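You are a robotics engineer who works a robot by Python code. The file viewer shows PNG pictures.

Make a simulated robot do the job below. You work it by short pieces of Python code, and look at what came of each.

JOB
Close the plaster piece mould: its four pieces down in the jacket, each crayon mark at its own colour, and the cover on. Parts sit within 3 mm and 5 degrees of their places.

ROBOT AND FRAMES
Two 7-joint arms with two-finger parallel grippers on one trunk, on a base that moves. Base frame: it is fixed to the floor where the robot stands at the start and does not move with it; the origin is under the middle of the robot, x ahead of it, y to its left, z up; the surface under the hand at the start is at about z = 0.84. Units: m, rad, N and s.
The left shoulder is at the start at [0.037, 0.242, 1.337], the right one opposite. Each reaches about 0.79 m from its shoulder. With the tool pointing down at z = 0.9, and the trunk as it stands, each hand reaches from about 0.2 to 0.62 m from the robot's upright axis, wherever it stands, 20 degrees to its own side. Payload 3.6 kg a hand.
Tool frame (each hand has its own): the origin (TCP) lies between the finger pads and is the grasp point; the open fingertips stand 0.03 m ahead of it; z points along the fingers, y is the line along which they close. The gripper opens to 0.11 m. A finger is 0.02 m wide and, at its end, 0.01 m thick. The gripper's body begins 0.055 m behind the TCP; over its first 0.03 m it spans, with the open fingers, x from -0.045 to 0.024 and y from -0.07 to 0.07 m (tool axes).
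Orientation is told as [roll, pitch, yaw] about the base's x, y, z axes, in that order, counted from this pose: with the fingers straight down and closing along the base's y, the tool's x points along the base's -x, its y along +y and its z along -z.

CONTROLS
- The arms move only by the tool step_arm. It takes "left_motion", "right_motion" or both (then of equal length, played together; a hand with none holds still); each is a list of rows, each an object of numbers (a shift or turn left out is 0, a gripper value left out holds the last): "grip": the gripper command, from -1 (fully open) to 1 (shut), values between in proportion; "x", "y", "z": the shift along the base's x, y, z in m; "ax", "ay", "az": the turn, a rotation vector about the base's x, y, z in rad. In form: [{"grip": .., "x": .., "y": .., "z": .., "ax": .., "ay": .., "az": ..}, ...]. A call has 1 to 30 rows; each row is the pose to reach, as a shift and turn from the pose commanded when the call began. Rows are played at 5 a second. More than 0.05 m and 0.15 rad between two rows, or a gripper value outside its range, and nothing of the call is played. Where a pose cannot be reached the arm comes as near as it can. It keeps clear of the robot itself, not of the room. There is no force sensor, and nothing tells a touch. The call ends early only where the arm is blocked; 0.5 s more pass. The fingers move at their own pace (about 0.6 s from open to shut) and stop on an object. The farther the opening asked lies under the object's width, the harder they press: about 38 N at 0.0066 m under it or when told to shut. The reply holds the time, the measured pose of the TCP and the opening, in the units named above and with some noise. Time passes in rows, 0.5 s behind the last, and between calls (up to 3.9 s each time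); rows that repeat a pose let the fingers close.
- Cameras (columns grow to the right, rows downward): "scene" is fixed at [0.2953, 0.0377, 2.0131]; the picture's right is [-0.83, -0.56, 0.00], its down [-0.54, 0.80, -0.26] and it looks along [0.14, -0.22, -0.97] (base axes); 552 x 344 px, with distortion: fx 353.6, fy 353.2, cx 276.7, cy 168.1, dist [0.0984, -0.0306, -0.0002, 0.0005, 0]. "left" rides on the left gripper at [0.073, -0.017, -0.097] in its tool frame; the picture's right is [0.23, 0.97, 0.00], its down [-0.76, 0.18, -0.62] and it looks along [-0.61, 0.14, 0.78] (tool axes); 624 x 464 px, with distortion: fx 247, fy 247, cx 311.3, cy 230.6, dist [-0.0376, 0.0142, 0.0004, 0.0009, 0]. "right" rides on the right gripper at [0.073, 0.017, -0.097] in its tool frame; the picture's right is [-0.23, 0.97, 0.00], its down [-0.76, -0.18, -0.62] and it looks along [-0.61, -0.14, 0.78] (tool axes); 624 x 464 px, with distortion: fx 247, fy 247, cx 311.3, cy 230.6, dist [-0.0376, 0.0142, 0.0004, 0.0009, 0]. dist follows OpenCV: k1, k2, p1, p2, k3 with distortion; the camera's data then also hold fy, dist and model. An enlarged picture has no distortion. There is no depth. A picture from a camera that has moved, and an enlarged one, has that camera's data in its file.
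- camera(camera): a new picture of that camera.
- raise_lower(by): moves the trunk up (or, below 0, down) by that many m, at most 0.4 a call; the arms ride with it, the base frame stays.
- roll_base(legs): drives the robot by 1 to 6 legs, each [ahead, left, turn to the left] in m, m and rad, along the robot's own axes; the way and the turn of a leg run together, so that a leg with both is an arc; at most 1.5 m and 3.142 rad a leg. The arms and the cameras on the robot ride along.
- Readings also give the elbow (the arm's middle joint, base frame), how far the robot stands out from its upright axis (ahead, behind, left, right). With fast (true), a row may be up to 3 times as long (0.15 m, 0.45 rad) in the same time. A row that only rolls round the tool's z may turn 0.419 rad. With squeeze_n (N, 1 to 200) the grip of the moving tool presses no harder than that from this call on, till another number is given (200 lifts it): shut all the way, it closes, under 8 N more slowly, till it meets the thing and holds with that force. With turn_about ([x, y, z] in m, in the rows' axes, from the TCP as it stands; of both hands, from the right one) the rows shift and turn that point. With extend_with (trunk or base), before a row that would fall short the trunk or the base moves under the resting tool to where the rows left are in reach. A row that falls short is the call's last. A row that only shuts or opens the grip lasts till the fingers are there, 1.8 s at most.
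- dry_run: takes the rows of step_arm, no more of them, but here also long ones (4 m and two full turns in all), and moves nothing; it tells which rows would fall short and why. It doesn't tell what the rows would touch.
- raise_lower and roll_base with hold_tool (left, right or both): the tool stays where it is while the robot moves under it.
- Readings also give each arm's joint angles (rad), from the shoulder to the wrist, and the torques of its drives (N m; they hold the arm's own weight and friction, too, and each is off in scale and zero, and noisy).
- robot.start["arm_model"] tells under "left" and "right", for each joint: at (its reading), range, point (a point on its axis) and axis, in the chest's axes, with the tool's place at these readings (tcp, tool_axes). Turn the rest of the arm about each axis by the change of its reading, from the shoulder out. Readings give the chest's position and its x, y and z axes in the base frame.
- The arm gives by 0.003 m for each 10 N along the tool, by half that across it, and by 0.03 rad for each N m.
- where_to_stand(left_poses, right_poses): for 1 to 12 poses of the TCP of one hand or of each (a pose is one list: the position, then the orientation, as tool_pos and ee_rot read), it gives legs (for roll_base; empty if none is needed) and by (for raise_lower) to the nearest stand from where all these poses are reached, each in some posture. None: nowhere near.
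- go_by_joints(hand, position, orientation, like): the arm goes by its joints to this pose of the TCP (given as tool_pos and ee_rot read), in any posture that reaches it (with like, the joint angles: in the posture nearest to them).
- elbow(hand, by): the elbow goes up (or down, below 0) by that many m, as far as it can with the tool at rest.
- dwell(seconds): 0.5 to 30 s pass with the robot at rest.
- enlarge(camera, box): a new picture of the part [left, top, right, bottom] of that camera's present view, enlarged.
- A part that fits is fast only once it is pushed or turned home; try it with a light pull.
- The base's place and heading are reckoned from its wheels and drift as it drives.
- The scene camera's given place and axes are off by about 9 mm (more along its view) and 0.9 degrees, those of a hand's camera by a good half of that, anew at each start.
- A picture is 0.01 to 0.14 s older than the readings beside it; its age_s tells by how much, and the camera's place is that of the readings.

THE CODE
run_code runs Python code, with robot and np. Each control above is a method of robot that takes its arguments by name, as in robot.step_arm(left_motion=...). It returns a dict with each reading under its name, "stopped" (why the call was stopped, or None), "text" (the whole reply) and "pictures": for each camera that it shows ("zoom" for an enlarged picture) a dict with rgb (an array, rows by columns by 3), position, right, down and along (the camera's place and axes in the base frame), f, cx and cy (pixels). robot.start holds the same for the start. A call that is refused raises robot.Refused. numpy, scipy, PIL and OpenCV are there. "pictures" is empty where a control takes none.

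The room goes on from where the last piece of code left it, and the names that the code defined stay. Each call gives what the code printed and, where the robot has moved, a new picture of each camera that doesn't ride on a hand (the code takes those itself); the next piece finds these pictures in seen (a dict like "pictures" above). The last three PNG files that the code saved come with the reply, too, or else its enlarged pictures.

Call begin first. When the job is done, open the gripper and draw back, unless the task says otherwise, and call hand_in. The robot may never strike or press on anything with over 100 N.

Request:
begin()

```text
The code runs in /workdir/runs/start0.
time_s: 0.0
left_tool_pos: [0.3635, 0.3844, 1.1611]
left_ee_rot: [0.0, 0.0, 0.002]
left_width: 0.1099
left_joint angles: [0.934, 1.321, -0.747, 2.073, 2.304, -2.231, 1.477]
left_joint torques: [6.45, 5.73, 8.99, -0.07, 0.0, -0.02, 0.0]
left_elbow: [0.1284, 0.5366, 1.2933]
right_tool_pos: [0.4017, -0.3727, 1.0908]
right_ee_rot: [-0.001, 0.001, 0.0]
right_width: 0.1097
right_joint angles: [0.932, -0.41, 0.923, 1.923, 0.881, 2.779, 0.745]
right_joint torques: [15.99, -0.92, -7.11, 3.25, -0.06, -0.03, -0.03]
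right_elbow: [0.2752, -0.1363, 1.1624]
trunk travel left (down, up): [-0.451, 0.312]
robot x, y, heading: [0.002, -0.0003, 0.003]
stands out: [0.461, 0.27, 0.612, 0.442]
chest position: [0.0169, -0.0004, 1.3384]
chest axes: [[0.9989, 0.0, -0.0467], [0.0, 1.0, -0.0001], [0.0467, 0.0001, 0.9989]]
at 0 s; pictures: scene
```

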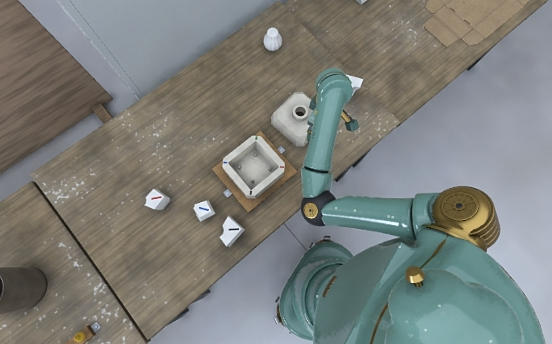

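```python
from PIL import Image
import numpy as np, cv2
print(robot.start.keys())
print(robot.start["arm_model"])
def save(p,name):
    Image.fromarray(np.asarray(p['rgb']).astype(np.uint8)).save(name)
r=robot.enlarge(camera='scene',box=[130,50,380,260])
p=r['pictures']['zoom'];print({k:v for k,v in p.items() if k!='rgb'}, p['rgb'].shape)
save(p,'a.png')
for c in ['left','right']:
    r=robot.camera(camera=c)
    p=r['pictures'][c];print({k:v for k,v in p.items() if k!='rgb'})
    save(p,c+'.png')
```

```text
dict_keys(['stopped', 'text', 'time_s', 'left_tool_pos', 'left_ee_rot', 'left_width', 'left_joint angles', 'left_joint torques', 'left_elbow', 'right_tool_pos', 'right_ee_rot', 'right_width', 'right_joint angles', 'right_joint torques', 'right_elbow', 'trunk travel left (down, up)', 'robot x, y, heading', 'stands out', 'chest position', 'chest axes', 'pictures', 'arm_model'])
{'left': {'at': [0.9341, 1.32104, -0.74648, 2.07345, 2.30314, -2.23105, 1.47602], 'range': [[-1.15192, 2.96706], [-0.40143, 2.56563], [-2.56563, 2.56563], [0.03491, 2.51327], [-2.86234, 2.86234], [-2.86234, 2.86234], [-3.00197, 3.00197]], 'point': [[0.0195, 0.1735, 0.0003], [0.0195, 0.2415, 0.0003], [0.0381, 0.3322, -0.0135], [0.1096, 0.539, -0.0397], [0.1974, 0.5048, -0.018], [0.3444, 0.3846, 0.03], [0.347, 0.3846, -0.0249]], 'axis': [[0.0, -1.0, -0.0001], [0.5942, -0.0001, 0.8043], [-0.1988, -0.969, 0.1467], [0.1686, -0.1813, -0.9689], [-0.7503, 0.6139, -0.2454], [-0.8845, -0.0828, 0.4591], [-0.047, 0.0002, 0.9989]], 'slides': [False, False, False, False, False, False, False], 'tcp': [0.3533, 0.3845, -0.1598], 'tool_axes': [[-0.9989, -0.001, -0.047], [-0.001, 1.0, -0.0003], [0.047, -0.0002, -0.9989]]}, 'right': {'at': [0.9327, -0.40998, 0.92345, 1.9237, 0.88191, 2.77839, 0.7456], 'range': [[-1.15192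, 2.96706], [-0.40143, 2.56563], [-2.56563, 2.56563], [0.03491, 2.51327], [-2.86234, 2.86234], [-2.86234, 2.86234], [-3.00197, 3.00197]], 'point': [[0.0195, -0.1739, 0.0002], [0.0195, -0.2419, 0.0002], [0.0884, -0.2046, -0.0509], [0.2673, -0.1389, -0.1615], [0.3233, -0.2113, -0.1306], [0.3864, -0.3727, -0.0394], [0.3889, -0.3727, -0.0943]], 'axis': [[0.0, -1.0, -0.0001], [-0.5954, 0.0001, -0.8034], [0.7369, 0.3986, -0.546], [-0.2818, -0.553, -0.7841], [0.3219, -0.8243, 0.4657], [0.6101, -0.6357, -0.4729], [0.0458, 0.0004, -0.999]], 'slides': [False, False, False, False, False, False, False], 'tcp': [0.3951, -0.3727, -0.2292], 'tool_axes': [[-0.999, -0.0005, -0.0458], [-0.0006, 1.0, 0.0003], [0.0458, 0.0004, -0.999]]}}
{'position': array([0.2953, 0.0377, 2.0131]), 'right': array([-0.8293, -0.5587,  0.    ]), 'down': array([-0.5396,  0.801 , -0.2593]), 'along': array([ 0.1449, -0.2151, -0.9658]), 'f': 588.3, 'cx': 311.0, 'cy': 194.5, 'age_s': 0.042} (347, 552, 3)
{'position': array([0.2914, 0.3682, 1.2587]), 'right': array([-0.2274,  0.9738, -0.0011]), 'down': array([0.7627, 0.1788, 0.6216]), 'along': array([ 0.6054,  0.1405, -0.7834]), 'f': 247.0, 'cx': 311.3, 'cy': 230.6, 'fy': 247.0, 'dist': array([-0.0376,  0.0142,  0.0004,  0.0009,  0.    ]), 'model': 'radial', 'age_s': 0.034}
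{'position': array([ 0.3304, -0.3558,  1.1868]), 'right': array([2.272e-01, 9.739e-01, 9.000e-04]), 'down': array([ 0.7618, -0.1782,  0.6228]), 'along': array([ 0.6067, -0.1408, -0.7823]), 'f': 247.0, 'cx': 311.3, 'cy': 230.6, 'fy': 247.0, 'dist': array([-0.0376,  0.0142,  0.0004,  0.0009,  0.    ]), 'model': 'radial', 'age_s': 0.04}
at 0 s; pictures: a.png, left.png, right.png
```

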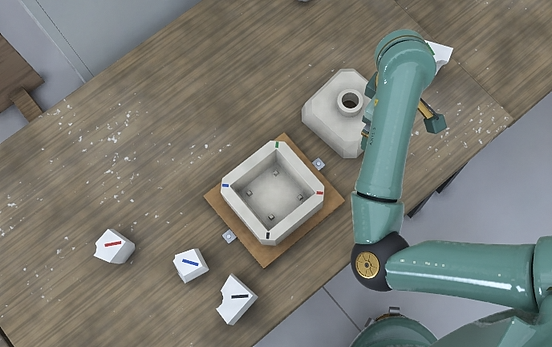

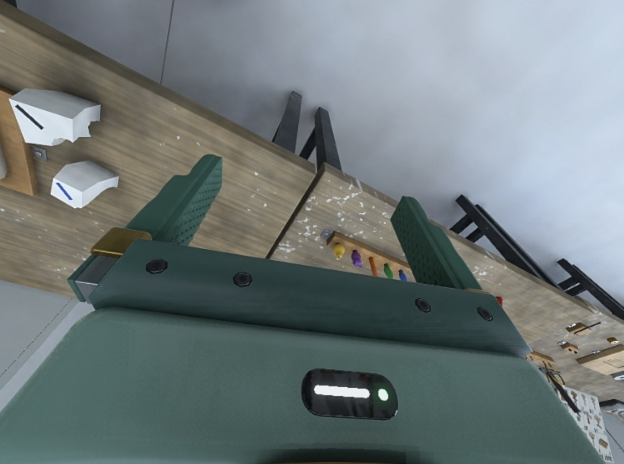

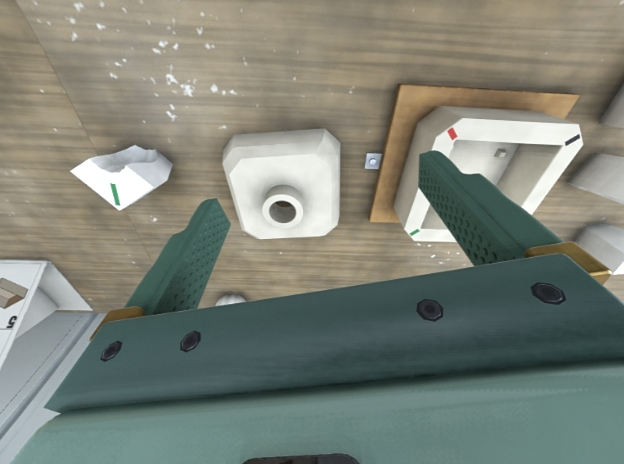

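```python
def zoom(cam,box,name):
    r=robot.enlarge(camera=cam,box=box)
    p=r['pictures']['zoom']; save(p,name); return p
z1=zoom('scene',[205,120,305,220],'z1.png')
z2=zoom('scene',[135,175,255,255],'z2.png')
z3=zoom('right',[50,100,350,260],'z3.png')
print(z1['rgb'].shape,z2['rgb'].shape,z3['rgb'].shape)
```

```text
(347, 552, 3) (347, 552, 3) (458, 624, 3)
at 0 s; pictures: z1.png, z2.png, z3.png
```

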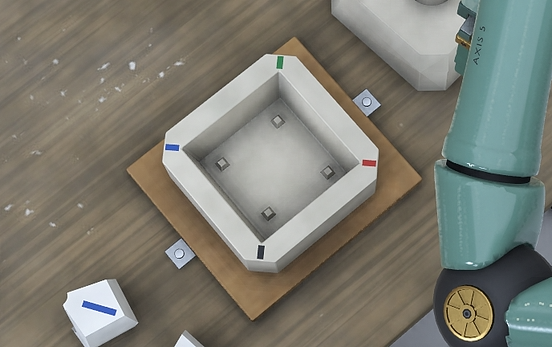

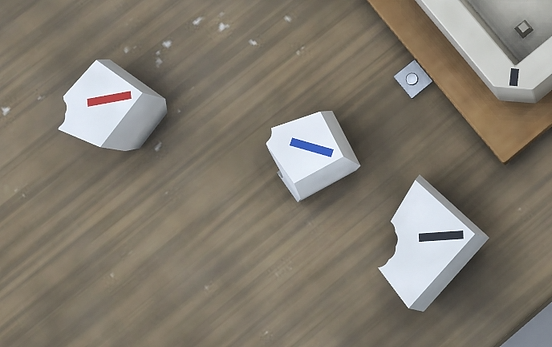

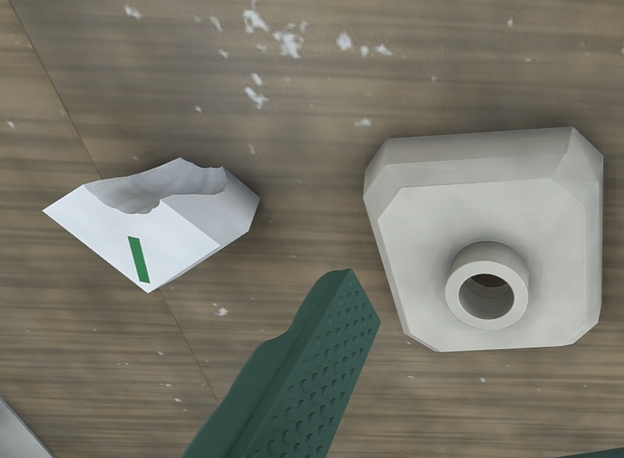

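```python
from scipy.spatial.transform import Rotation as Rot
def cam(p):
    return {k:(np.array(v) if not np.isscalar(v) and k!='model' else v) for k,v in p.items() if k!='rgb'}
def ray(p,uv):
    uv=np.array(uv,float).reshape(-1,2)
    K=np.array([[p['f'],0,p['cx']],[0,p.get('fy',p['f']),p['cy']],[0,0,1]])
    if 'dist' in p and p['dist'] is not None:
        n=cv2.undistortPointsIter(uv.reshape(-1,1,2),K,np.array(p['dist'],float),None,None,(3,50,1e-9)).reshape(-1,2)
    else:
        n=(uv-[p['cx'],p['cy']])/[p['f'],p.get('fy',p['f'])]
    d=n[:,:1]*np.array(p['right'])+n[:,1:]*np.array(p['down'])+np.array(p['along'])
    return d/np.linalg.norm(d,axis=1,keepdims=True)
def back(p,uv,z):
    d=ray(p,uv); o=np.array(p['position'])
    return o+d*((z-o[2])/d[:,2:3])
def proj(p,X):
    X=np.array(X,float).reshape(-1,3)-np.array(p['position'])
    c=np.stack([X@np.array(p['right']),X@np.array(p['down']),X@np.array(p['along'])],1)
    K=np.array([[p['f'],0,p['cx']],[0,p.get('fy',p['f']),p['cy']],[0,0,1]])
    D=np.array(p['dist'],float) if 'dist' in p else np.zeros(5)
    return cv2.projectPoints(c,np.zeros(3),np.zeros(3),K,D)[0].reshape(-1,2)
def tri(obs):
    A=np.zeros((3,3));b=np.zeros(3)
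    for p,uv in obs:
        d=ray(p,uv)[0];M=np.eye(3)-np.outer(d,d);A+=M;b+=M@np.array(p['position'])
    X=np.linalg.solve(A,b)
    return X,[np.round(proj(p,X)[0]-uv,1) for p,uv in obs]
np.set_printoptions(precision=4,suppress=True,linewidth=150)
print(back(z1,[[280,62],[369,163],[260,252],[172,147]],0.93))
print(back(z1,[[278,120],[327,172],[268,212],[222,163]],0.86))
print(back(z2,[[109,98],[311,147],[441,236]],0.91))
print(back(z3,[[138,259],[486,295]],0.91))
pr=robot.camera(camera='right')['pictures']['right']
print(tri([(z1,[280,62]),(pr,[414,232])]))
print(tri([(z1,[369,163]),(pr,[452,133])]))
print(tri([(z1,[260,252]),(pr,[572,139])]))
```

```text
[[ 0.5693 -0.2506  0.93  ]
 [ 0.4459 -0.2157  0.93  ]
 [ 0.481  -0.0922  0.93  ]
 [ 0.6043 -0.1273  0.93  ]]
[[ 0.5542 -0.2185  0.86  ]
 [ 0.4845 -0.2017  0.86  ]
 [ 0.5092 -0.137   0.86  ]
 [ 0.5744 -0.152   0.86  ]]
[[0.719  0.0819 0.91  ]
 [0.5759 0.0286 0.91  ]
 [0.4612 0.0277 0.91  ]]
[[ 0.4272 -0.6414  0.91  ]
 [ 0.5032 -0.436   0.91  ]]
(array([ 0.5774, -0.2591,  0.91  ]), [array([-0.6, -4.4]), array([ 1.8, -2.4])])
(array([ 0.4489, -0.2213,  0.9051]), [array([0.3, 0.4]), array([-0.1,  0.5])])
(array([ 0.4826, -0.0937,  0.9138]), [array([0.9, 1.1]), array([-0.7,  1.3])])
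at 0 s; pictures: none, as the robot has not moved
```

```python
import pickle, time
R0=np.diag([-1.,1,-1])
def Rm(rpy): return Rot.from_euler('xyz',rpy).as_matrix()@R0
def rpy(R): return Rot.from_matrix(R@R0.T).as_euler('xyz')
last={'r':robot.start}
CMD={}
def upd(r):
    if 'left_tool_pos' in r: last['r']=r
    return r
def pose(h,r=None):
    r=r or last['r']
    return np.array(r[h+'_tool_pos']),Rm(r[h+'_ee_rot'])
def sync(h):
    CMD[h]=pose(h)
for h in ['left','right']: sync(h)
def mkrows(h,pos,R,step=0.04,astep=0.12,grip=None,hold=0):
    p0,Rc=CMD[h]
    dp=np.array(pos)-p0; rv=Rot.from_matrix(R@Rc.T).as_rotvec()
    n=int(max(1,np.ceil(np.linalg.norm(dp)/step),np.ceil(np.linalg.norm(rv)/astep)))
    rows=[]
    for i in list(range(1,n+1))+[n]*hold:
        s=i/n
        d=dict(zip(['x','y','z','ax','ay','az'],map(float,np.r_[dp*s,rv*s])))
        if grip is not None: d['grip']=float(grip)
        rows.append(d)
    return rows
def move(h,pos=None,ori=None,step=0.04,astep=0.12,grip=None,hold=0,verbose=True,**kw):
    pos=CMD[h][0] if pos is None else np.array(pos,float)
    R=CMD[h][1] if ori is None else (Rm(ori) if np.ndim(ori)==1 else np.array(ori))
    while True:
        rows=mkrows(h,pos,R,step,astep,grip,hold)
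        part=rows[:30]
        r=upd(robot.step_arm(**{h+'_motion':part},**kw))
        l=part[-1];p0,Rc=CMD[h]
        CMD[h]=(p0+np.array([l['x'],l['y'],l['z']]),Rot.from_rotvec([l['ax'],l['ay'],l['az']]).as_matrix()@Rc)
        if r['stopped']:
            print('STOPPED',r['stopped']); print(r['text']); sync(h); break
        if len(rows)<=30: break
    p,Rr=pose(h)
    if verbose: print(h,'at',p,np.array(r[h+'_ee_rot']),'w',r[h+'_width'],'err',np.round((p-CMD[h][0])*1000,1),np.round(Rot.from_matrix(Rr@CMD[h][1].T).as_rotvec(),3))
    return r
def dry(h,pos,ori):
    R=Rm(ori) if np.ndim(ori)==1 else np.array(ori)
    rows=mkrows(h,pos,R,0.3,0.6)
    r=robot.dry_run(**{h+'_motion':rows}); print(r['text']); return r
PICS={}
def snap(h,name):
    r=upd(robot.camera(camera=h)); p=r['pictures'][h]
    p['hand']=h; p['read']={k:v for k,v in r.items() if k not in('pictures','text')}
    PICS[name]=p; save(p,name+'.png'); return p
def zoom(c,box,name):
    r=upd(robot.enlarge(camera=c,box=[int(b) for b in box])); p=r['pictures']['zoom']
    p['hand']=c; p['read']={k:v for k,v in r.items() if k not in('pictures','text')}
    PICS[name]=p; save(p,name+'.png'); return p
r=dry('left',[0.50,0.08,1.08],[0,0,0])
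print(robot.camera(camera='left')['text'])
```

```text
every row is in reach
taken
at 0 s; pictures: scene
```

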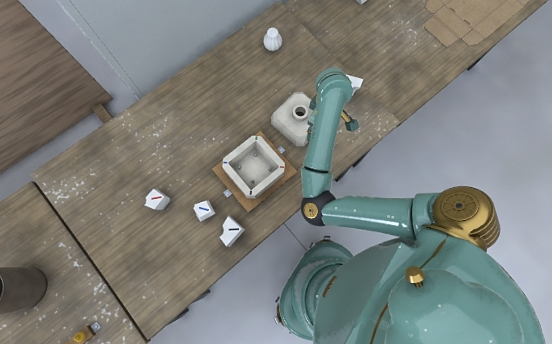

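```python
def snap(h,name):
    r=upd(robot.camera(camera=h)); p=r['pictures'][h]
    p['hand']=h; p['read']={k:v for k,v in last['r'].items() if k not in('pictures','text','arm_model')}
    PICS[name]=p; save(p,name+'.png'); return p
def zoom(c,box,name):
    r=upd(robot.enlarge(camera=c,box=[int(b) for b in box])); p=r['pictures']['zoom']
    p['hand']=c; p['read']={k:v for k,v in last['r'].items() if k not in('pictures','text','arm_model')}
    PICS[name]=p; save(p,name+'.png'); return p
r=move('left',[0.50,0.08,1.08],[0,0,0])
print(r['text'])
p=snap('left','L1')
print(cam(p))
```

```text
left at [0.4979 0.0813 1.0799] [0.    0.002 0.002] w 0.1099 err [-2.1  1.3 -0.1] [-0.     0.002  0.002]
time_s: 2.5
left_tool_pos: [0.4979, 0.0813, 1.0799]
left_ee_rot: [0.0, 0.002, 0.002]
left_width: 0.1099
left_joint angles: [1.152, 0.269, -1.073, 1.424, 1.908, -2.313, 1.826]
left_joint torques: [11.58, 0.0, 8.27, 1.99, -0.05, 0.12, -0.03]
left_elbow: [0.3161, 0.3001, 1.2124]
right_tool_pos: [0.4014, -0.3724, 1.091]
right_ee_rot: [-0.001, 0.001, 0.0]
right_width: 0.1097
right_joint angles: [0.935, -0.41, 0.925, 1.925, 0.88, 2.777, 0.744]
right_joint torques: [15.83, -1.16, -6.66, 3.17, -0.04, -0.1, -0.09]
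right_elbow: [0.2772, -0.1356, 1.1637]
left joints allow a turn about the tool's z of: [5.061, -1.222]
trunk travel left (down, up): [-0.451, 0.312]
robot x, y, heading: [0.002, -0.0003, 0.003]
stands out: [0.553, 0.27, 0.376, 0.442]
chest position: [0.0168, 0.0013, 1.3383]
chest axes: [[0.9989, 0.0001, -0.0468], [-0.0001, 1.0, -0.0006], [0.0468, 0.0006, 0.9989]]
{'position': array([0.425 , 0.0637, 1.1775]), 'right': array([-0.2293,  0.9734,  0.0006]), 'down': array([0.762 , 0.1791, 0.6224]), 'along': array([ 0.6057,  0.1432, -0.7827]), 'f': 247.0, 'cx': 311.3, 'cy': 230.6, 'fy': 247.0, 'dist': array([-0.0376,  0.0142,  0.0004,  0.0009,  0.    ]), 'model': 'radial', 'age_s': 0.056, 'hand': 'left', 'read': array({'stopped': None, 'time_s': 2.5, 'left_tool_pos': [0.4979, 0.0813, 1.0799], 'left_ee_rot': [0.0, 0.002, 0.002], 'left_width': 0.1099, 'left_joint angles': [1.152, 0.269, -1.073, 1.424, 1.908, -2.313, 1.826], 'left_joint torques': [11.58, 0.0, 8.27, 1.99, -0.05, 0.12, -0.03], 'left_elbow': [0.3161, 0.3001, 1.2124], 'right_tool_pos': [0.4014, -0.3724, 1.091], 'right_ee_rot': [-0.001, 0.001, 0.0], 'right_width': 0.1097, 'right_joint angles': [0.935, -0.41, 0.925, 1.925, 0.88, 2.777, 0.744], 'right_joint torques': [15.83, -1.16, -6.66, 3.17, -0.04, -0.1, -0.09], 'right_elbow': [0.2772, -0.1356, 1.1637], "left joints allow a turn about the tool's z of": [5.061, -1.222], 'trunk travel left (down, up)': [-0.451, 0.312], 'robot x, y, heading': [0.002, -0.0003, 0.003], 'stands out': [0.553, 0.27, 0.376, 0.442], 'chest position': [0.0168, 0.0013, 1.3383], 'chest axes': [[0.9989, 0.0001, -0.0468], [-0.0001, 1.0, -0.0006], [0.0468, 0.0006, 0.9989]]},
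      dtype=object)}
at 2 s; pictures: scene, L1.png
```

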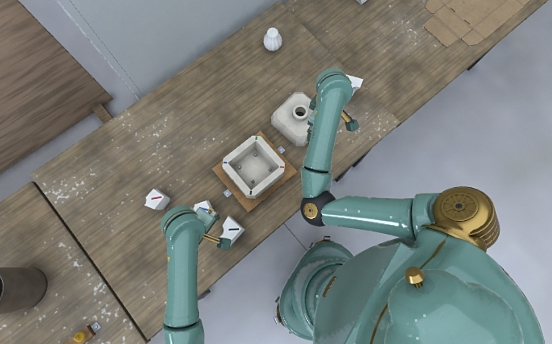

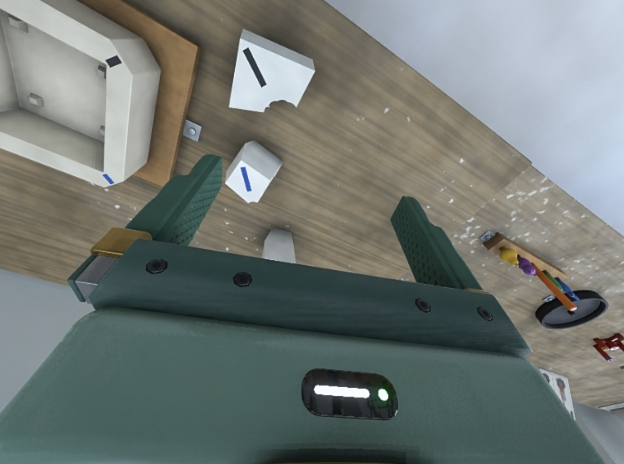

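```python
def cam(p): return {k:v for k,v in p.items() if k not in('rgb','read')}
a=zoom('left',[200,10,340,125],'L1k')
b=zoom('left',[200,125,310,215],'L1b')
c=zoom('left',[0,0,220,200],'L1j')
print(cam(a))
```

```text
{'position': array([0.425 , 0.0637, 1.1775]), 'right': array([-0.2293,  0.9734,  0.0006]), 'down': array([0.762 , 0.1791, 0.6224]), 'along': array([ 0.6057,  0.1432, -0.7827]), 'f': 943.1, 'cx': 474.7, 'cy': 864.7, 'age_s': 0.056, 'hand': 'left'}
at 2 s; pictures: L1k.png, L1b.png, L1j.png
```

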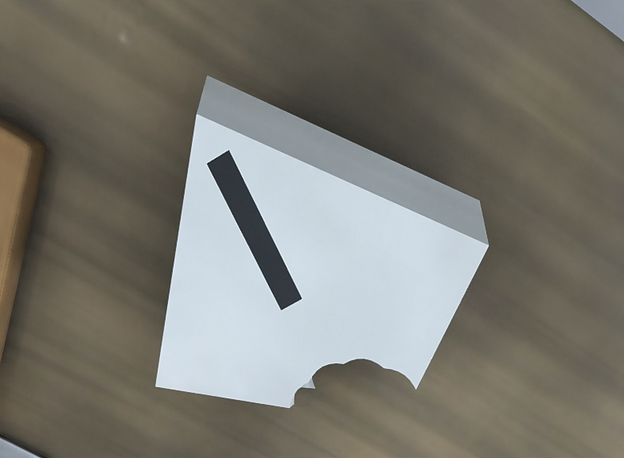

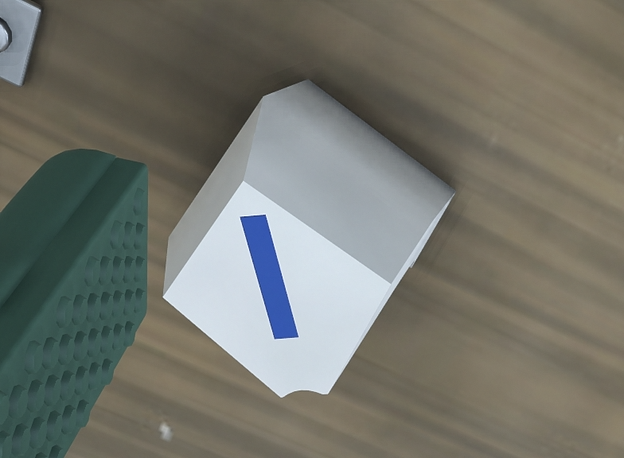

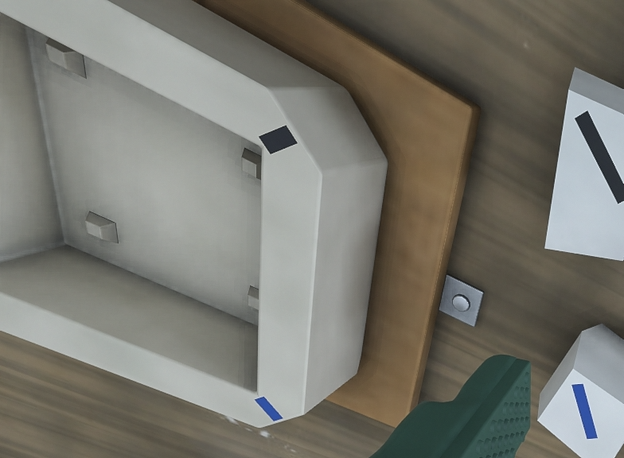

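```python
sc=seen['scene']
print(back(sc,[[150,341],[300,210],[545,10]],0.84))
dry('left',[0.719,0.082,0.90],[0,0,0])
dry('left',[0.53,-0.175,0.90],[0,0,0])
dry('right',[0.427,-0.641,0.90],[0,0,0])
print(robot.where_to_stand(left_poses=[[0.719,0.082,0.90,0,0,0],[0.719,0.082,1.05,0,0,0],[0.53,-0.175,0.9,0,0,0],[0.53,-0.175,1.05,0,0,0]],right_poses=[[0.427,-0.641,0.90,0,0,0],[0.53,-0.175,0.9,0,0,0]])['text'])
dry('left',[0.56,0.15,1.03],[0,0,-1.57])
```

```text
[[ 0.486   0.4256  0.84  ]
 [ 0.3265 -0.1471  0.84  ]
 [-0.0097 -1.2738  0.84  ]]
left hand would fall short: row 1 (row 1: the arm is stretched; short by 0.154 m and 0.0 rad; the last pose is in reach with the trunk moved by -0.35 m; with extend_with the robot looks for a place from which the rows are in reach)
left hand would fall short: row 2 (row 2: joint 2 at its end (1 is at the shoulder); short by 0.124 m and 0.0 rad; the last pose is in reach with the trunk moved by -0.35 m; with extend_with the robot looks for a place from which the rows are in reach)
right hand would fall short: row 2 (row 2: the arm is stretched; short by 0.009 m and 0.0 rad; the last pose is in reach with the trunk moved by -0.15 m; with extend_with the robot looks for a place from which the rows are in reach)
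legs: [[0.15, -0.075, 0.0], [0.0, 0.0, -0.262]]
by: -0.1
every row is in reach
at 2 s; pictures: scene
```

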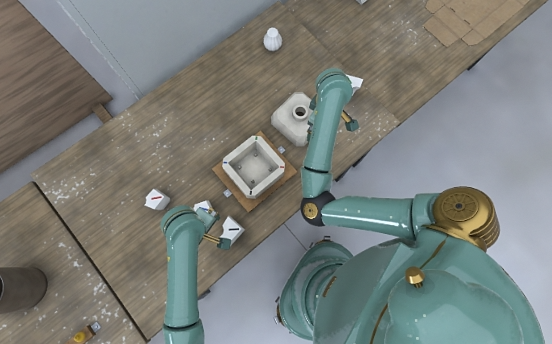

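```python
r=move('left',[0.56,0.15,1.03],[0,0,-1.57])
p=snap('left','L2')
```

```text
left at [0.5594 0.1496 1.0295] [-0.005  0.002 -1.572] w 0.1099 err [-0.6 -0.4 -0.5] [ 0.002  0.005 -0.002]
at 6 s; pictures: scene, L2.png
```

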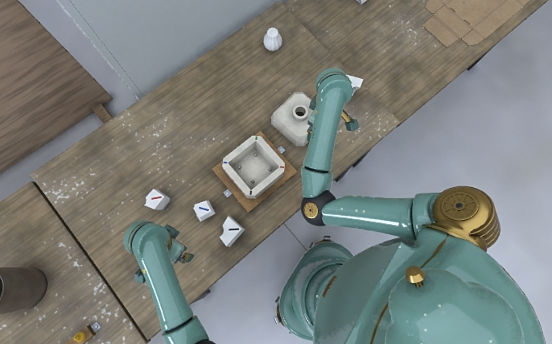

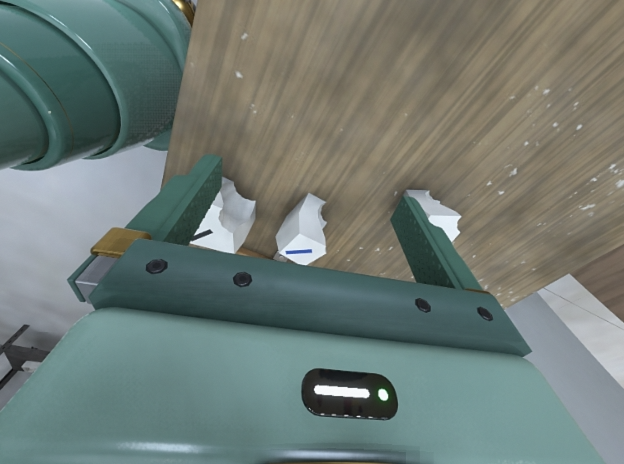

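```python
def Rv(yaw,tilt):
    # tilt>0: fingers swing toward the direction the camera looks (away from the camera side)
    return Rot.from_euler('z',yaw).as_matrix()@Rot.from_euler('y',-tilt).as_matrix()@R0
print(Rv(-1.57,0.6))
r=dry('left',[0.56,0.15,1.0],Rv(-1.57,0.6))
if 'every row' in r['text']:
    move('left',[0.56,0.15,1.0],Rv(-1.57,0.6))
    p=snap('left','L3')
```

```text
[[-0.0007  1.      0.0004]
 [ 0.8253  0.0008 -0.5646]
 [-0.5646  0.     -0.8253]]
every row is in reach
left at [0.559  0.1485 0.9985] [ 0.002 -0.603 -1.574] w 0.1099 err [-1.  -1.5 -1.5] [-0.003 -0.002 -0.003]
at 8 s; pictures: scene, L3.png
```

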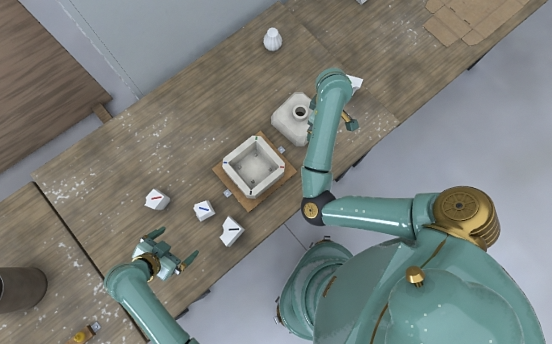

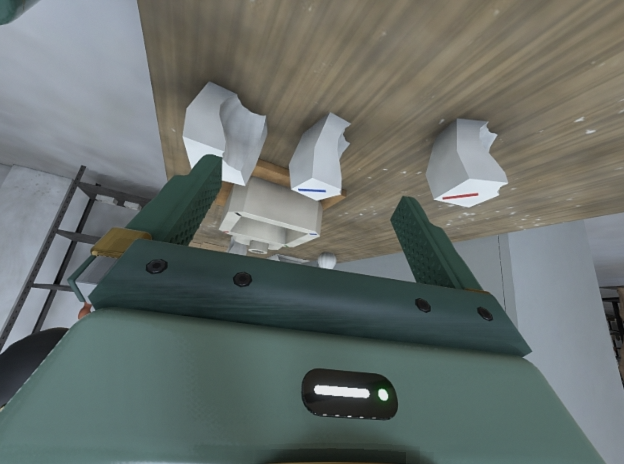

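```python
def flip(name):
    Image.fromarray(PICS[name]['rgb'][::-1,::-1].astype(np.uint8)).save(name+'.png')
zoom('left',[160,75,300,195],'L3k');zoom('left',[260,105,380,205],'L3b');zoom('left',[405,110,525,215],'L3r')
```

```text
at 8 s; pictures: L3k.png, L3b.png, L3r.png
```

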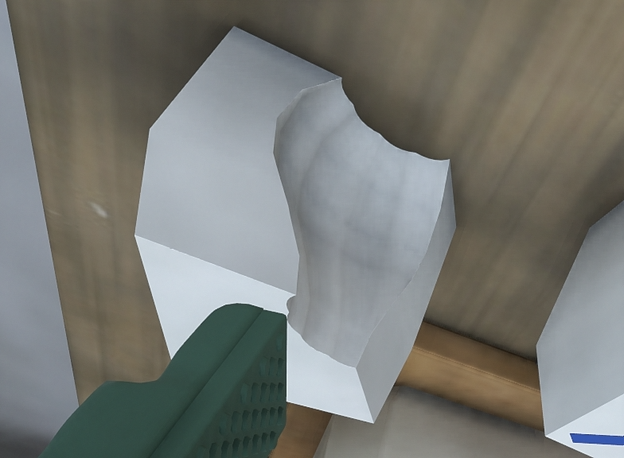

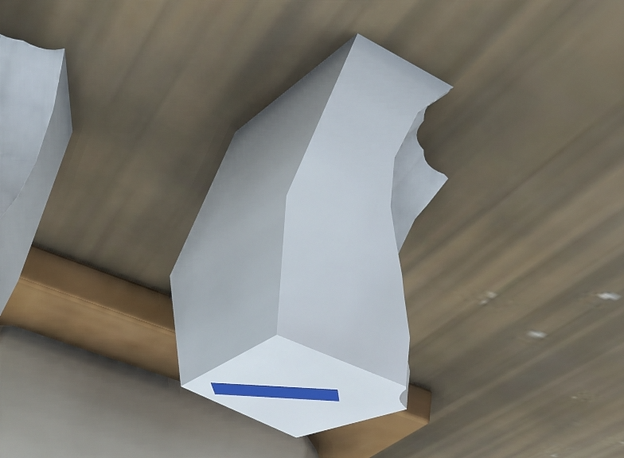

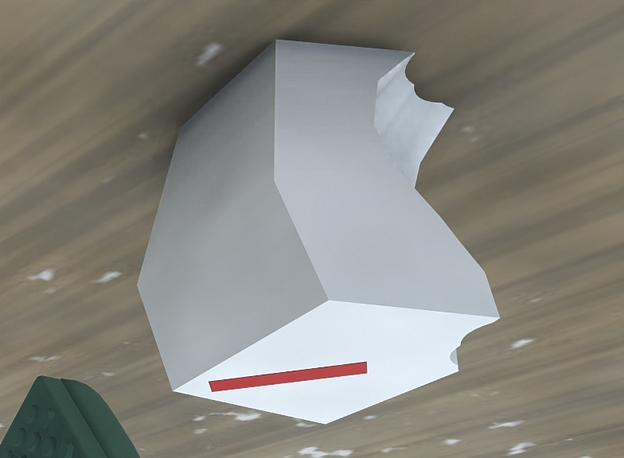

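```python
zoom('scene',[230,190,430,344],'base')
r=dry('left',[0.45,0.35,1.0],Rv(-2.2,0.7))
if 'every row' in r['text']:
    move('left',[0.45,0.35,1.0],Rv(-2.2,0.7))
    p=snap('left','L4'); flip('L4')
```

```text
every row is in reach
left at [0.4483 0.3505 0.9994] [ 0.007 -0.702 -2.205] w 0.1099 err [-1.7  0.5 -0.6] [-0.005 -0.003 -0.   ]
at 9 s; pictures: scene, base.png, L4.png
```

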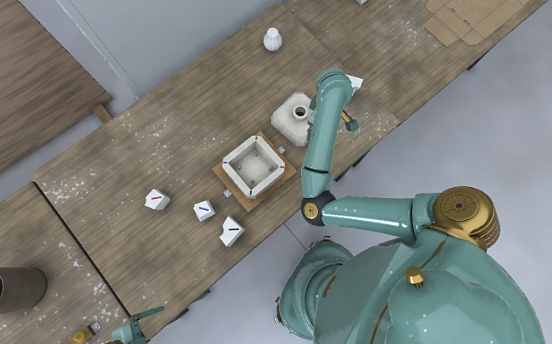

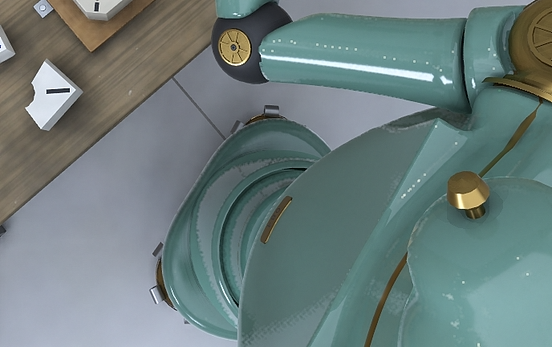

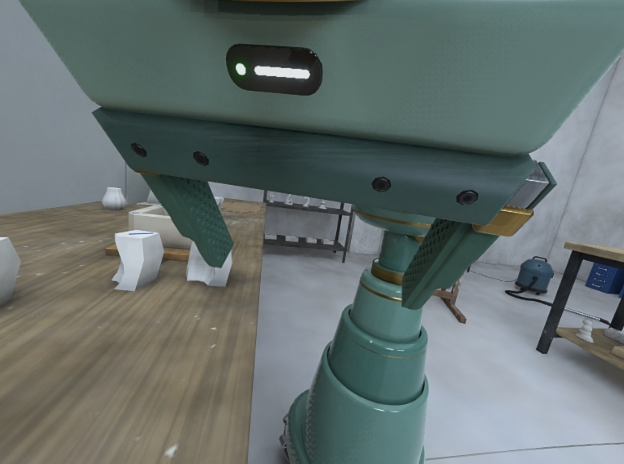

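```python
print(back(sc,[[185,312],[208,293],[340,178],[360,160],[475,66]],0.0))
print(back(sc,[[185,312],[208,293],[340,178],[360,160],[475,66]],0.7))
r=dry('left',[0.36,0.30,1.08],Rv(-1.6,0.3))
if 'every row' in r['text']:
    move('left',[0.36,0.30,1.08],Rv(-1.6,0.3))
r=dry('left',[0.22,0.35,1.05],Rv(-1.4,0.2))
if 'every row' in r['text']:
    move('left',[0.22,0.35,1.05],Rv(-1.4,0.2))
    p=snap('left','L5'); flip('L5')
```

```text
[[ 0.5594  0.5026  0.    ]
 [ 0.5158  0.364   0.    ]
 [ 0.2578 -0.5672  0.    ]
 [ 0.2176 -0.7262  0.    ]
 [-0.0522 -1.6353  0.    ]]
[[ 0.4676  0.3409  0.7   ]
 [ 0.4391  0.2505  0.7   ]
 [ 0.2708 -0.3569  0.7   ]
 [ 0.2446 -0.4606  0.7   ]
 [ 0.0687 -1.0536  0.7   ]]
every row is in reach
left at [0.3594 0.3019 1.0795] [ 0.002 -0.298 -1.598] w 0.1099 err [-0.6  1.9 -0.5] [ 0.002 -0.002  0.003]
every row is in reach
left at [0.2184 0.3539 1.0512] [-0.001 -0.204 -1.396] w 0.1099 err [-1.6  3.9  1.2] [-0.004  0.     0.004]
at 12 s; pictures: scene, L5.png
```

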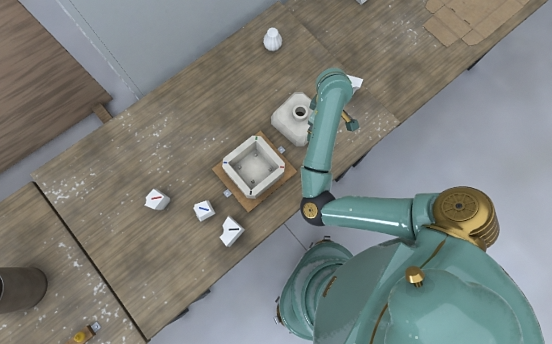

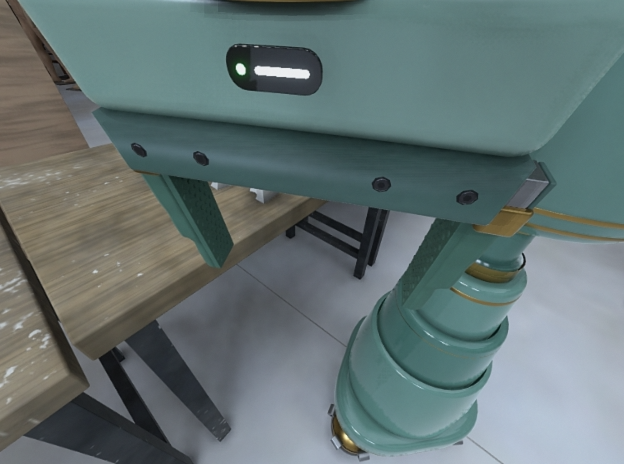

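```python
move('left',[0.33,0.35,1.13],[0,0,0])
r=upd(robot.roll_base(legs=[[0.114,-0.065,-0.287]]))
print(r['text'])
for h in ['left','right']: sync(h)
```

```text
left at [0.3308 0.3507 1.1303] [ 0.002  0.003 -0.002] w 0.1099 err [0.8 0.7 0.3] [ 0.002  0.003 -0.002]
time_s: 17.5
left_tool_pos: [0.5191, 0.1618, 1.1304]
left_ee_rot: [0.002, 0.004, -0.295]
left_width: 0.1099
left_joint angles: [-0.407, 2.203, 0.101, 2.248, 2.098, -1.065, 1.059]
left_joint torques: [6.21, 6.57, 6.65, -1.62, 0.06, -0.07, -0.07]
left_elbow: [0.3815, 0.3472, 1.4887]
right_tool_pos: [0.3819, -0.5517, 1.0886]
right_ee_rot: [0.0, 0.001, -0.288]
right_width: 0.1097
right_joint angles: [0.934, -0.41, 0.925, 1.925, 0.88, 2.777, 0.745]
right_joint torques: [16.12, -0.59, -6.74, 2.83, -0.09, -0.03, -0.03]
right_elbow: [0.326, -0.2911, 1.1621]
trunk travel left (down, up): [-0.451, 0.312]
robot x, y, heading: [0.102, -0.0803, -0.29]
stands out: [0.461, 0.289, 0.57, 0.443]
chest position: [0.1198, -0.0848, 1.3373]
chest axes: [[0.9573, -0.285, -0.0476], [0.2854, 0.9584, 0.0003], [0.0455, -0.0139, 0.9989]]
at 18 s; pictures: scene
```

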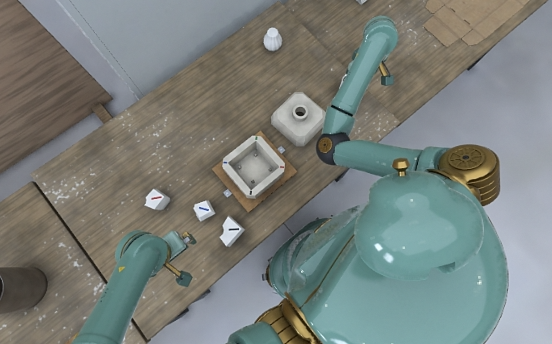

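```python
AM=robot.start['arm_model']
from scipy.optimize import least_squares
def fk_c(h,q):
    m=AM[h]; R=np.eye(3); t=np.zeros(3); pts=[]; axs=[]
    for i in range(7):
        a=np.array(m['axis'][i]);a/=np.linalg.norm(a);p=np.array(m['point'][i])
        pts.append(R@p+t); axs.append(R@a)
        Ri=Rot.from_rotvec(a*(q[i]-m['at'][i])).as_matrix()
        t=R@(p-Ri@p)+t; R=R@Ri
    return R@np.array(m['tcp'])+t, R@np.array(m['tool_axes']).T, np.array(pts), np.array(axs)
def chest(r=None):
    r=r or last['r']; return np.array(r['chest position']),np.array(r['chest axes']).T
def fk(h,q,ch=None):
    c,C=ch or chest(); p,R,pts,axs=fk_c(h,q); return C@p+c,C@R,pts@C.T+c
for h in ['left','right']:
    p,R,pts=fk(h,last['r'][h+'_joint angles']); print(p,rpy(R),pose(h)[0],pts[3])
c,C=chest(); print(C)
for h in ['left','right']:
    p,R,_,_=fk_c(h,last['r'][h+'_joint angles']); print(C.T@p+c, C@p+c)
```

```text
[0.5183 0.1618 1.1299] [ 0.0015  0.0034 -0.2922] [0.5191 0.1618 1.1304] [0.3821 0.3498 1.492 ]
[ 0.3805 -0.5517  1.0897] [-0.0001  0.0029 -0.2903] [ 0.3819 -0.5517  1.0886] [ 0.3289 -0.2919  1.1635]
[[ 0.9573  0.2854  0.0455]
 [-0.285   0.9584 -0.0139]
 [-0.0476  0.0003  0.9989]]
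[0.3366 0.3422 1.1549] [0.5183 0.1618 1.1299]
[ 0.6147 -0.3299  1.1317] [ 0.3805 -0.5517  1.0897]
at 18 s; pictures: none, as the robot has not moved
```

```python
LIM=np.array(AM['left']['range'])
def ik(h,pos,R,q0,ch=None,it=60,center=0.0):
    c,C=ch or chest(); pt=C.T@(np.array(pos)-c); Rt=C.T@R
    q=np.array(q0,float)
    for k in range(it):
        p,Rr,pts,axs=fk_c(h,q)
        e=np.r_[pt-p,0.3*Rot.from_matrix(Rt@Rr.T).as_rotvec()]
        J=np.r_[np.cross(axs,p-pts).T,0.3*axs.T]
        Jp=J.T@np.linalg.inv(J@J.T+1e-4*np.eye(6))
        lo=q-LIM[:,0];hi=LIM[:,1]-q
        g=np.maximum(0,0.5-lo)-np.maximum(0,0.5-hi)
        dq=Jp@e+(np.eye(7)-Jp@J)@g*0.5
        s=np.abs(dq).max()
        if s>0.3: dq*=0.3/s
        q=np.clip(q+dq,LIM[:,0],LIM[:,1])
        if np.linalg.norm(e)<2e-4 and s<2e-3: break
    p,Rr,pts,axs=fk_c(h,q)
    err=np.linalg.norm(np.r_[pt-p,0.3*Rot.from_matrix(Rt@Rr.T).as_rotvec()])
    return q,err,np.minimum(q-LIM[:,0],LIM[:,1]-q).min(),C@pts[3]+c
print(AM['right']['range']==AM['left']['range'])
t=time.time()
rng=np.random.default_rng(0)
c,C=chest(); ch=(c-[0,0,0.1],C)
for h in ['left','right']:
    sols=[]
    for k in range(25):
        q0=rng.uniform(LIM[:,0],LIM[:,1])
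        q,e,m,el=ik(h,[0.53,-0.175,0.94],Rm([0,0,-0.29]),q0,ch)
        if e<1e-3: sols.append(np.r_[q,m,el])
    print(h);print(np.round(np.array(sols),2))
print(time.time()-t)
```

```text
True
left
[[ 1.74  0.18 -2.08  1.58 -1.8   1.28 -2.17  0.49  0.51  0.08  1.26]
 [ 1.37  0.28 -1.59  1.58 -2.37  1.8  -2.39  0.49  0.51  0.11  1.16]
 [ 1.44  0.28 -1.68  1.58 -2.26  1.7  -2.34  0.6   0.51  0.11  1.18]
 [ 0.99  0.19 -1.08  1.58  1.81 -2.37  2.02  0.49  0.47  0.1   1.06]
 [ 0.99  0.19 -1.08  1.58  1.81 -2.37  2.02  0.49  0.47  0.1   1.06]
 [ 1.74  0.18 -2.08  1.58 -1.8   1.28 -2.17  0.49  0.51  0.08  1.26]
 [ 0.99  0.19 -1.08  1.58  1.81 -2.37  2.02  0.5   0.47  0.1   1.06]
 [ 1.37  0.28 -1.59  1.58 -2.37  1.8  -2.39  0.49  0.51  0.11  1.16]]
right
[[ 1.1   0.05 -1.23  1.41  1.78 -2.2   1.99  0.45  0.34 -0.39  1.09]
 [ 1.13  0.05 -1.26  1.41  1.79 -2.16  1.98  0.46  0.34 -0.39  1.1 ]
 [ 1.64  0.04 -1.95  1.41  2.06 -1.42  1.76  0.44  0.37 -0.4   1.23]
 [ 1.37  0.09 -1.59  1.41 -2.37  1.8  -2.37  0.49  0.36 -0.41  1.16]
 [ 1.6   0.05 -1.9   1.41  2.04 -1.47  1.78  0.45  0.37 -0.4   1.22]
 [ 1.37  0.09 -1.59  1.41 -2.37  1.8  -2.37  0.49  0.36 -0.41  1.16]
 [ 1.36  0.09 -1.57  1.41  1.89 -1.82  1.9   0.49  0.36 -0.41  1.16]]
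3.240572929382324
at 18 s; pictures: none, as the robot has not moved
```

```python
HD=-0.29
r=dry('right',[0.38,-0.55,1.22],[0,0,HD])
move('right',[0.38,-0.55,1.22],[0,0,HD])
q,e,m,el=ik('right',[0.42,-0.52,1.22],Rm([0,0,HD]),[1.3,0.6,-1.5,1.6,1.9,-1.9,1.9]);print(q,e,m,el)
try:
    r=upd(robot.go_by_joints(hand='right',position=[0.42,-0.52,1.22],orientation=[0,0,HD],like=list(map(float,q))))
    print(r['text']); sync('right')
except robot.Refused as ex: print('refused',ex)
```

```text
right hand would fall short: row 1 (row 1: joint 2, 6 at its end (1 is at the shoulder); short by 0.11 m and 0.0 rad; another posture of the arm reaches the last pose; with extend_with the robot looks for a place from which the rows are in reach)
right at [ 0.3827 -0.5526  1.1152] [ 0.     0.001 -0.288] w 0.1097 err [   2.7   -2.6 -104.8] [0.    0.001 0.002]
[ 1.6879  1.0902 -1.4276  1.8441  2.4321 -2.1942  1.5386] 1.8767621435585098e-05 0.43025491020716977 [ 0.1557 -0.6234  1.3535]
time_s: 24.9
left_tool_pos: [0.5186, 0.1612, 1.1297]
left_ee_rot: [0.002, 0.001, -0.292]
left_width: 0.1099
left_joint angles: [-0.429, 2.203, 0.106, 2.244, 2.08, -1.052, 1.063]
left_joint torques: [6.81, 6.2, 6.35, -1.66, 0.04, 0.02, -0.03]
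left_elbow: [0.384, 0.352, 1.493]
right_tool_pos: [0.421, -0.5203, 1.2198]
right_ee_rot: [0.0, 0.002, -0.288]
right_width: 0.1097
right_joint angles: [1.662, 1.091, -1.408, 1.843, 2.423, -2.196, 1.536]
right_joint torques: [14.49, -1.36, 9.47, 0.24, -0.06, -0.03, -0.08]
right_elbow: [0.1558, -0.6234, 1.3522]
trunk travel left (down, up): [-0.451, 0.312]
robot x, y, heading: [0.1019, -0.0801, -0.29]
stands out: [0.482, 0.289, 0.571, 0.574]
chest position: [0.1188, -0.0851, 1.3423]
chest axes: [[0.9575, -0.2848, -0.0447], [0.2851, 0.9585, 0.0], [0.0428, -0.0127, 0.999]]
at 25 s; pictures: scene
```

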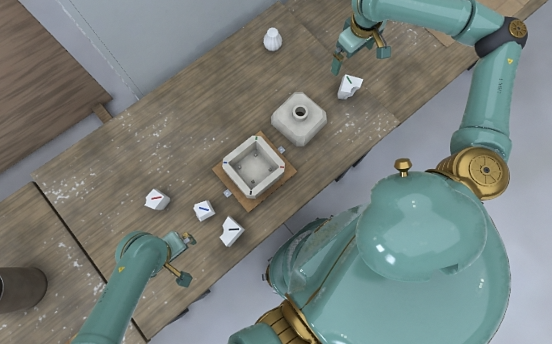

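```python
def go(h,pos=None,ori=None,**kw):
    pos=CMD[h][0] if pos is None else np.array(pos,float)
    R=CMD[h][1] if ori is None else (Rm(ori) if np.ndim(ori)==1 else np.array(ori))
    rows=mkrows(h,pos,R,0.1,0.3)
    r=robot.dry_run(**{h+'_motion':rows})
    if 'every row' not in r['text']:
        print('NOT MOVED:',r['text']); return None
    return move(h,pos,R,**kw)
def st():
    r=last['r']
    for h in ['left','right']: print(h,r[h+'_tool_pos'],r[h+'_ee_rot'],r[h+'_width'],r[h+'_joint angles'],'elbow',r[h+'_elbow'])
    print('chest',r['chest position'],r['chest axes'][0],'t',r['time_s'])
sync('left')
r=upd(robot.elbow(hand='left',by=-0.15)); print(r['stopped']); st()
sync('left')
go('left',[0.55,0.15,1.2],[0,0,HD])
r=upd(robot.raise_lower(by=-0.1)); print(r['stopped']); st()
for h in ['left','right']: sync(h)
```

```text
None
left [0.5178, 0.1621, 1.1305] [0.002, 0.001, -0.292] 0.1099 [-1.028, 1.761, 0.979, 2.25, 2.103, -1.724, 1.368] elbow [0.3712, 0.408, 1.3578]
right [0.4213, -0.5203, 1.2202] [0.001, 0.0, -0.288] 0.1097 [1.682, 1.091, -1.41, 1.841, 2.445, -2.213, 1.548] elbow [0.157, -0.6206, 1.3507]
chest [0.1195, -0.0846, 1.3357] [0.9574, -0.2847, -0.0477] t 26.6
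left at [0.5494 0.1499 1.2015] [ 0.002  0.001 -0.292] w 0.1099 err [-0.6 -0.1  1.5] [ 0.002  0.    -0.002]
None
left [0.5515, 0.15, 1.0998] [0.001, 0.001, -0.292] 0.1099 [-0.175, 2.239, 0.157, 2.189, 2.388, -1.271, 1.0] elbow [0.3764, 0.3427, 1.4137]
right [0.4194, -0.5201, 1.1205] [0.0, 0.0, -0.288] 0.1097 [1.854, 1.148, -1.538, 1.932, 2.449, -2.14, 1.536] elbow [0.1592, -0.6333, 1.2632]
chest [0.1389, -0.091, 1.236] [0.9531, -0.2834, -0.1066] t 29.2
at 29 s; pictures: scene
```

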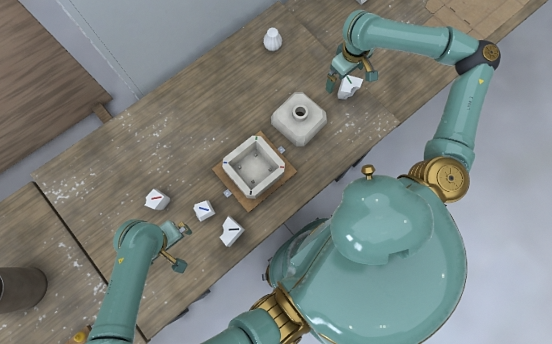

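```python
OBJ={'r':[0.719,0.082,0.89],'b':[0.576,0.029,0.89],'k':[0.461,0.028,0.89],'g':[0.427,-0.641,0.89],'j':[0.53,-0.175,0.89],'c':[0.503,-0.436,0.88]}
RAD={'r':0.075,'b':0.075,'k':0.075,'g':0.075,'j':0.11,'c':0.11}
def zobj(h,view,o,ctr=None,rad=None):
    p=PICS[view]; X=np.array(OBJ[o] if ctr is None else ctr)
    dz=(X-p['position'])@p['along']
    if dz<0.05: return None
    uv=proj(p,X)[0]; s=247*(rad or RAD[o])/dz
    if not(10<uv[0]<614 and 5<uv[1]<290): return None
    box=[max(0,uv[0]-s*1.2),max(0,uv[1]-s*0.95),min(624,uv[0]+s*1.2),min(464,uv[1]+s*0.95)]
    return zoom(h,box,view+o)
def view(h,name,target,yaw,tilt,d=0.16,objs=''):
    R=Rv(yaw,tilt); pos=np.array(target)-d*R[:,2]
    r=go(h,pos,R,hold=2)
    if r is None: return False
    snap(h,name)
    for o in objs: zobj(h,name,o)
    return True
def sheet(names,fn,cols=3,scale=1.0):
    ims=[]
    for n in names:
        if n not in PICS: continue
        im=PICS[n]['rgb'].astype(np.uint8); c=np.zeros((464,624,3),np.uint8); c[:im.shape[0],:im.shape[1]]=im[:464,:624]
        cv2.putText(c,n,(5,20),0,0.7,(255,255,0),2); ims.append(c)
    while len(ims)%cols: ims.append(np.zeros((464,624,3),np.uint8))
    S=np.vstack([np.hstack(ims[i:i+cols]) for i in range(0,len(ims),cols)])
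    if scale!=1: S=cv2.resize(S,None,fx=scale,fy=scale,interpolation=cv2.INTER_AREA)
    Image.fromarray(S).save(fn)
T=[0.585,0.05,0.89]
view('left','A0',T,HD,0.0,0.2,'rbkj')
view('left','A1',T,HD,0.45,0.18,'rbkj')
view('left','A2',T,HD-0.8,0.45,0.18,'rbkj')
view('left','A3',T,HD-1.6,0.45,0.18,'rbkj')
view('left','A4',T,HD-2.4,0.4,0.18,'rbkj')
view('left','A5',T,HD-3.1,0.3,0.18,'rbkj')
st()
sheet(['A0','A1','A2','A3','A4','A5'],'s.png',3,0.8)
```

```text
left at [0.583  0.0503 1.0906] [-0.002 -0.002 -0.292] w 0.1099 err [-2.   0.3  0.6] [-0.002 -0.001 -0.002]
NOT MOVED: left hand would fall short: row 2 (row 2: joint 4 at its end (1 is at the shoulder); short by 0.021 m and 0.105 rad; the last pose is in reach with the trunk moved by 0.1 m; with extend_with the robot looks for a place from which the rows are in reach)
left at [0.5488 0.1203 1.0513] [-0.001 -0.454 -1.09 ] w 0.1099 err [ 0.   0.9 -0.8] [-0.004 -0.001 -0.   ]
left at [0.6092 0.1241 1.0518] [-0.004 -0.456 -1.892] w 0.1099 err [-0.4 -0.2 -0.3] [-0.005  0.005 -0.004]
left at [0.6503 0.0803 1.0547] [ 0.    -0.403 -2.69 ] w 0.1099 err [ 2.2 -0.3 -1.1] [-0.001  0.003 -0.   ]
left at [0.6367 0.0363 1.0598] [ 0.    -0.302  2.896] w 0.1099 err [ 0.1 -0.6 -2.2] [0.    0.002 0.003]
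left [0.6367, 0.0363, 1.0598] [0.0, -0.302, 2.896] 0.1099 [-1.028, 2.466, 0.932, 1.52, 2.695, -1.791, -1.904] elbow [0.511, 0.2363, 1.3214]
right [0.4208, -0.5197, 1.1201] [0.001, 0.002, -0.288] 0.1097 [1.864, 1.148, -1.538, 1.932, 2.461, -2.15, 1.543] elbow [0.1576, -0.6364, 1.2617]
chest [0.1417, -0.091, 1.2329] [0.9527, -0.2833, -0.11] t 39.2
at 39 s; pictures: scene, A5k.png, A5j.png, s.png
```

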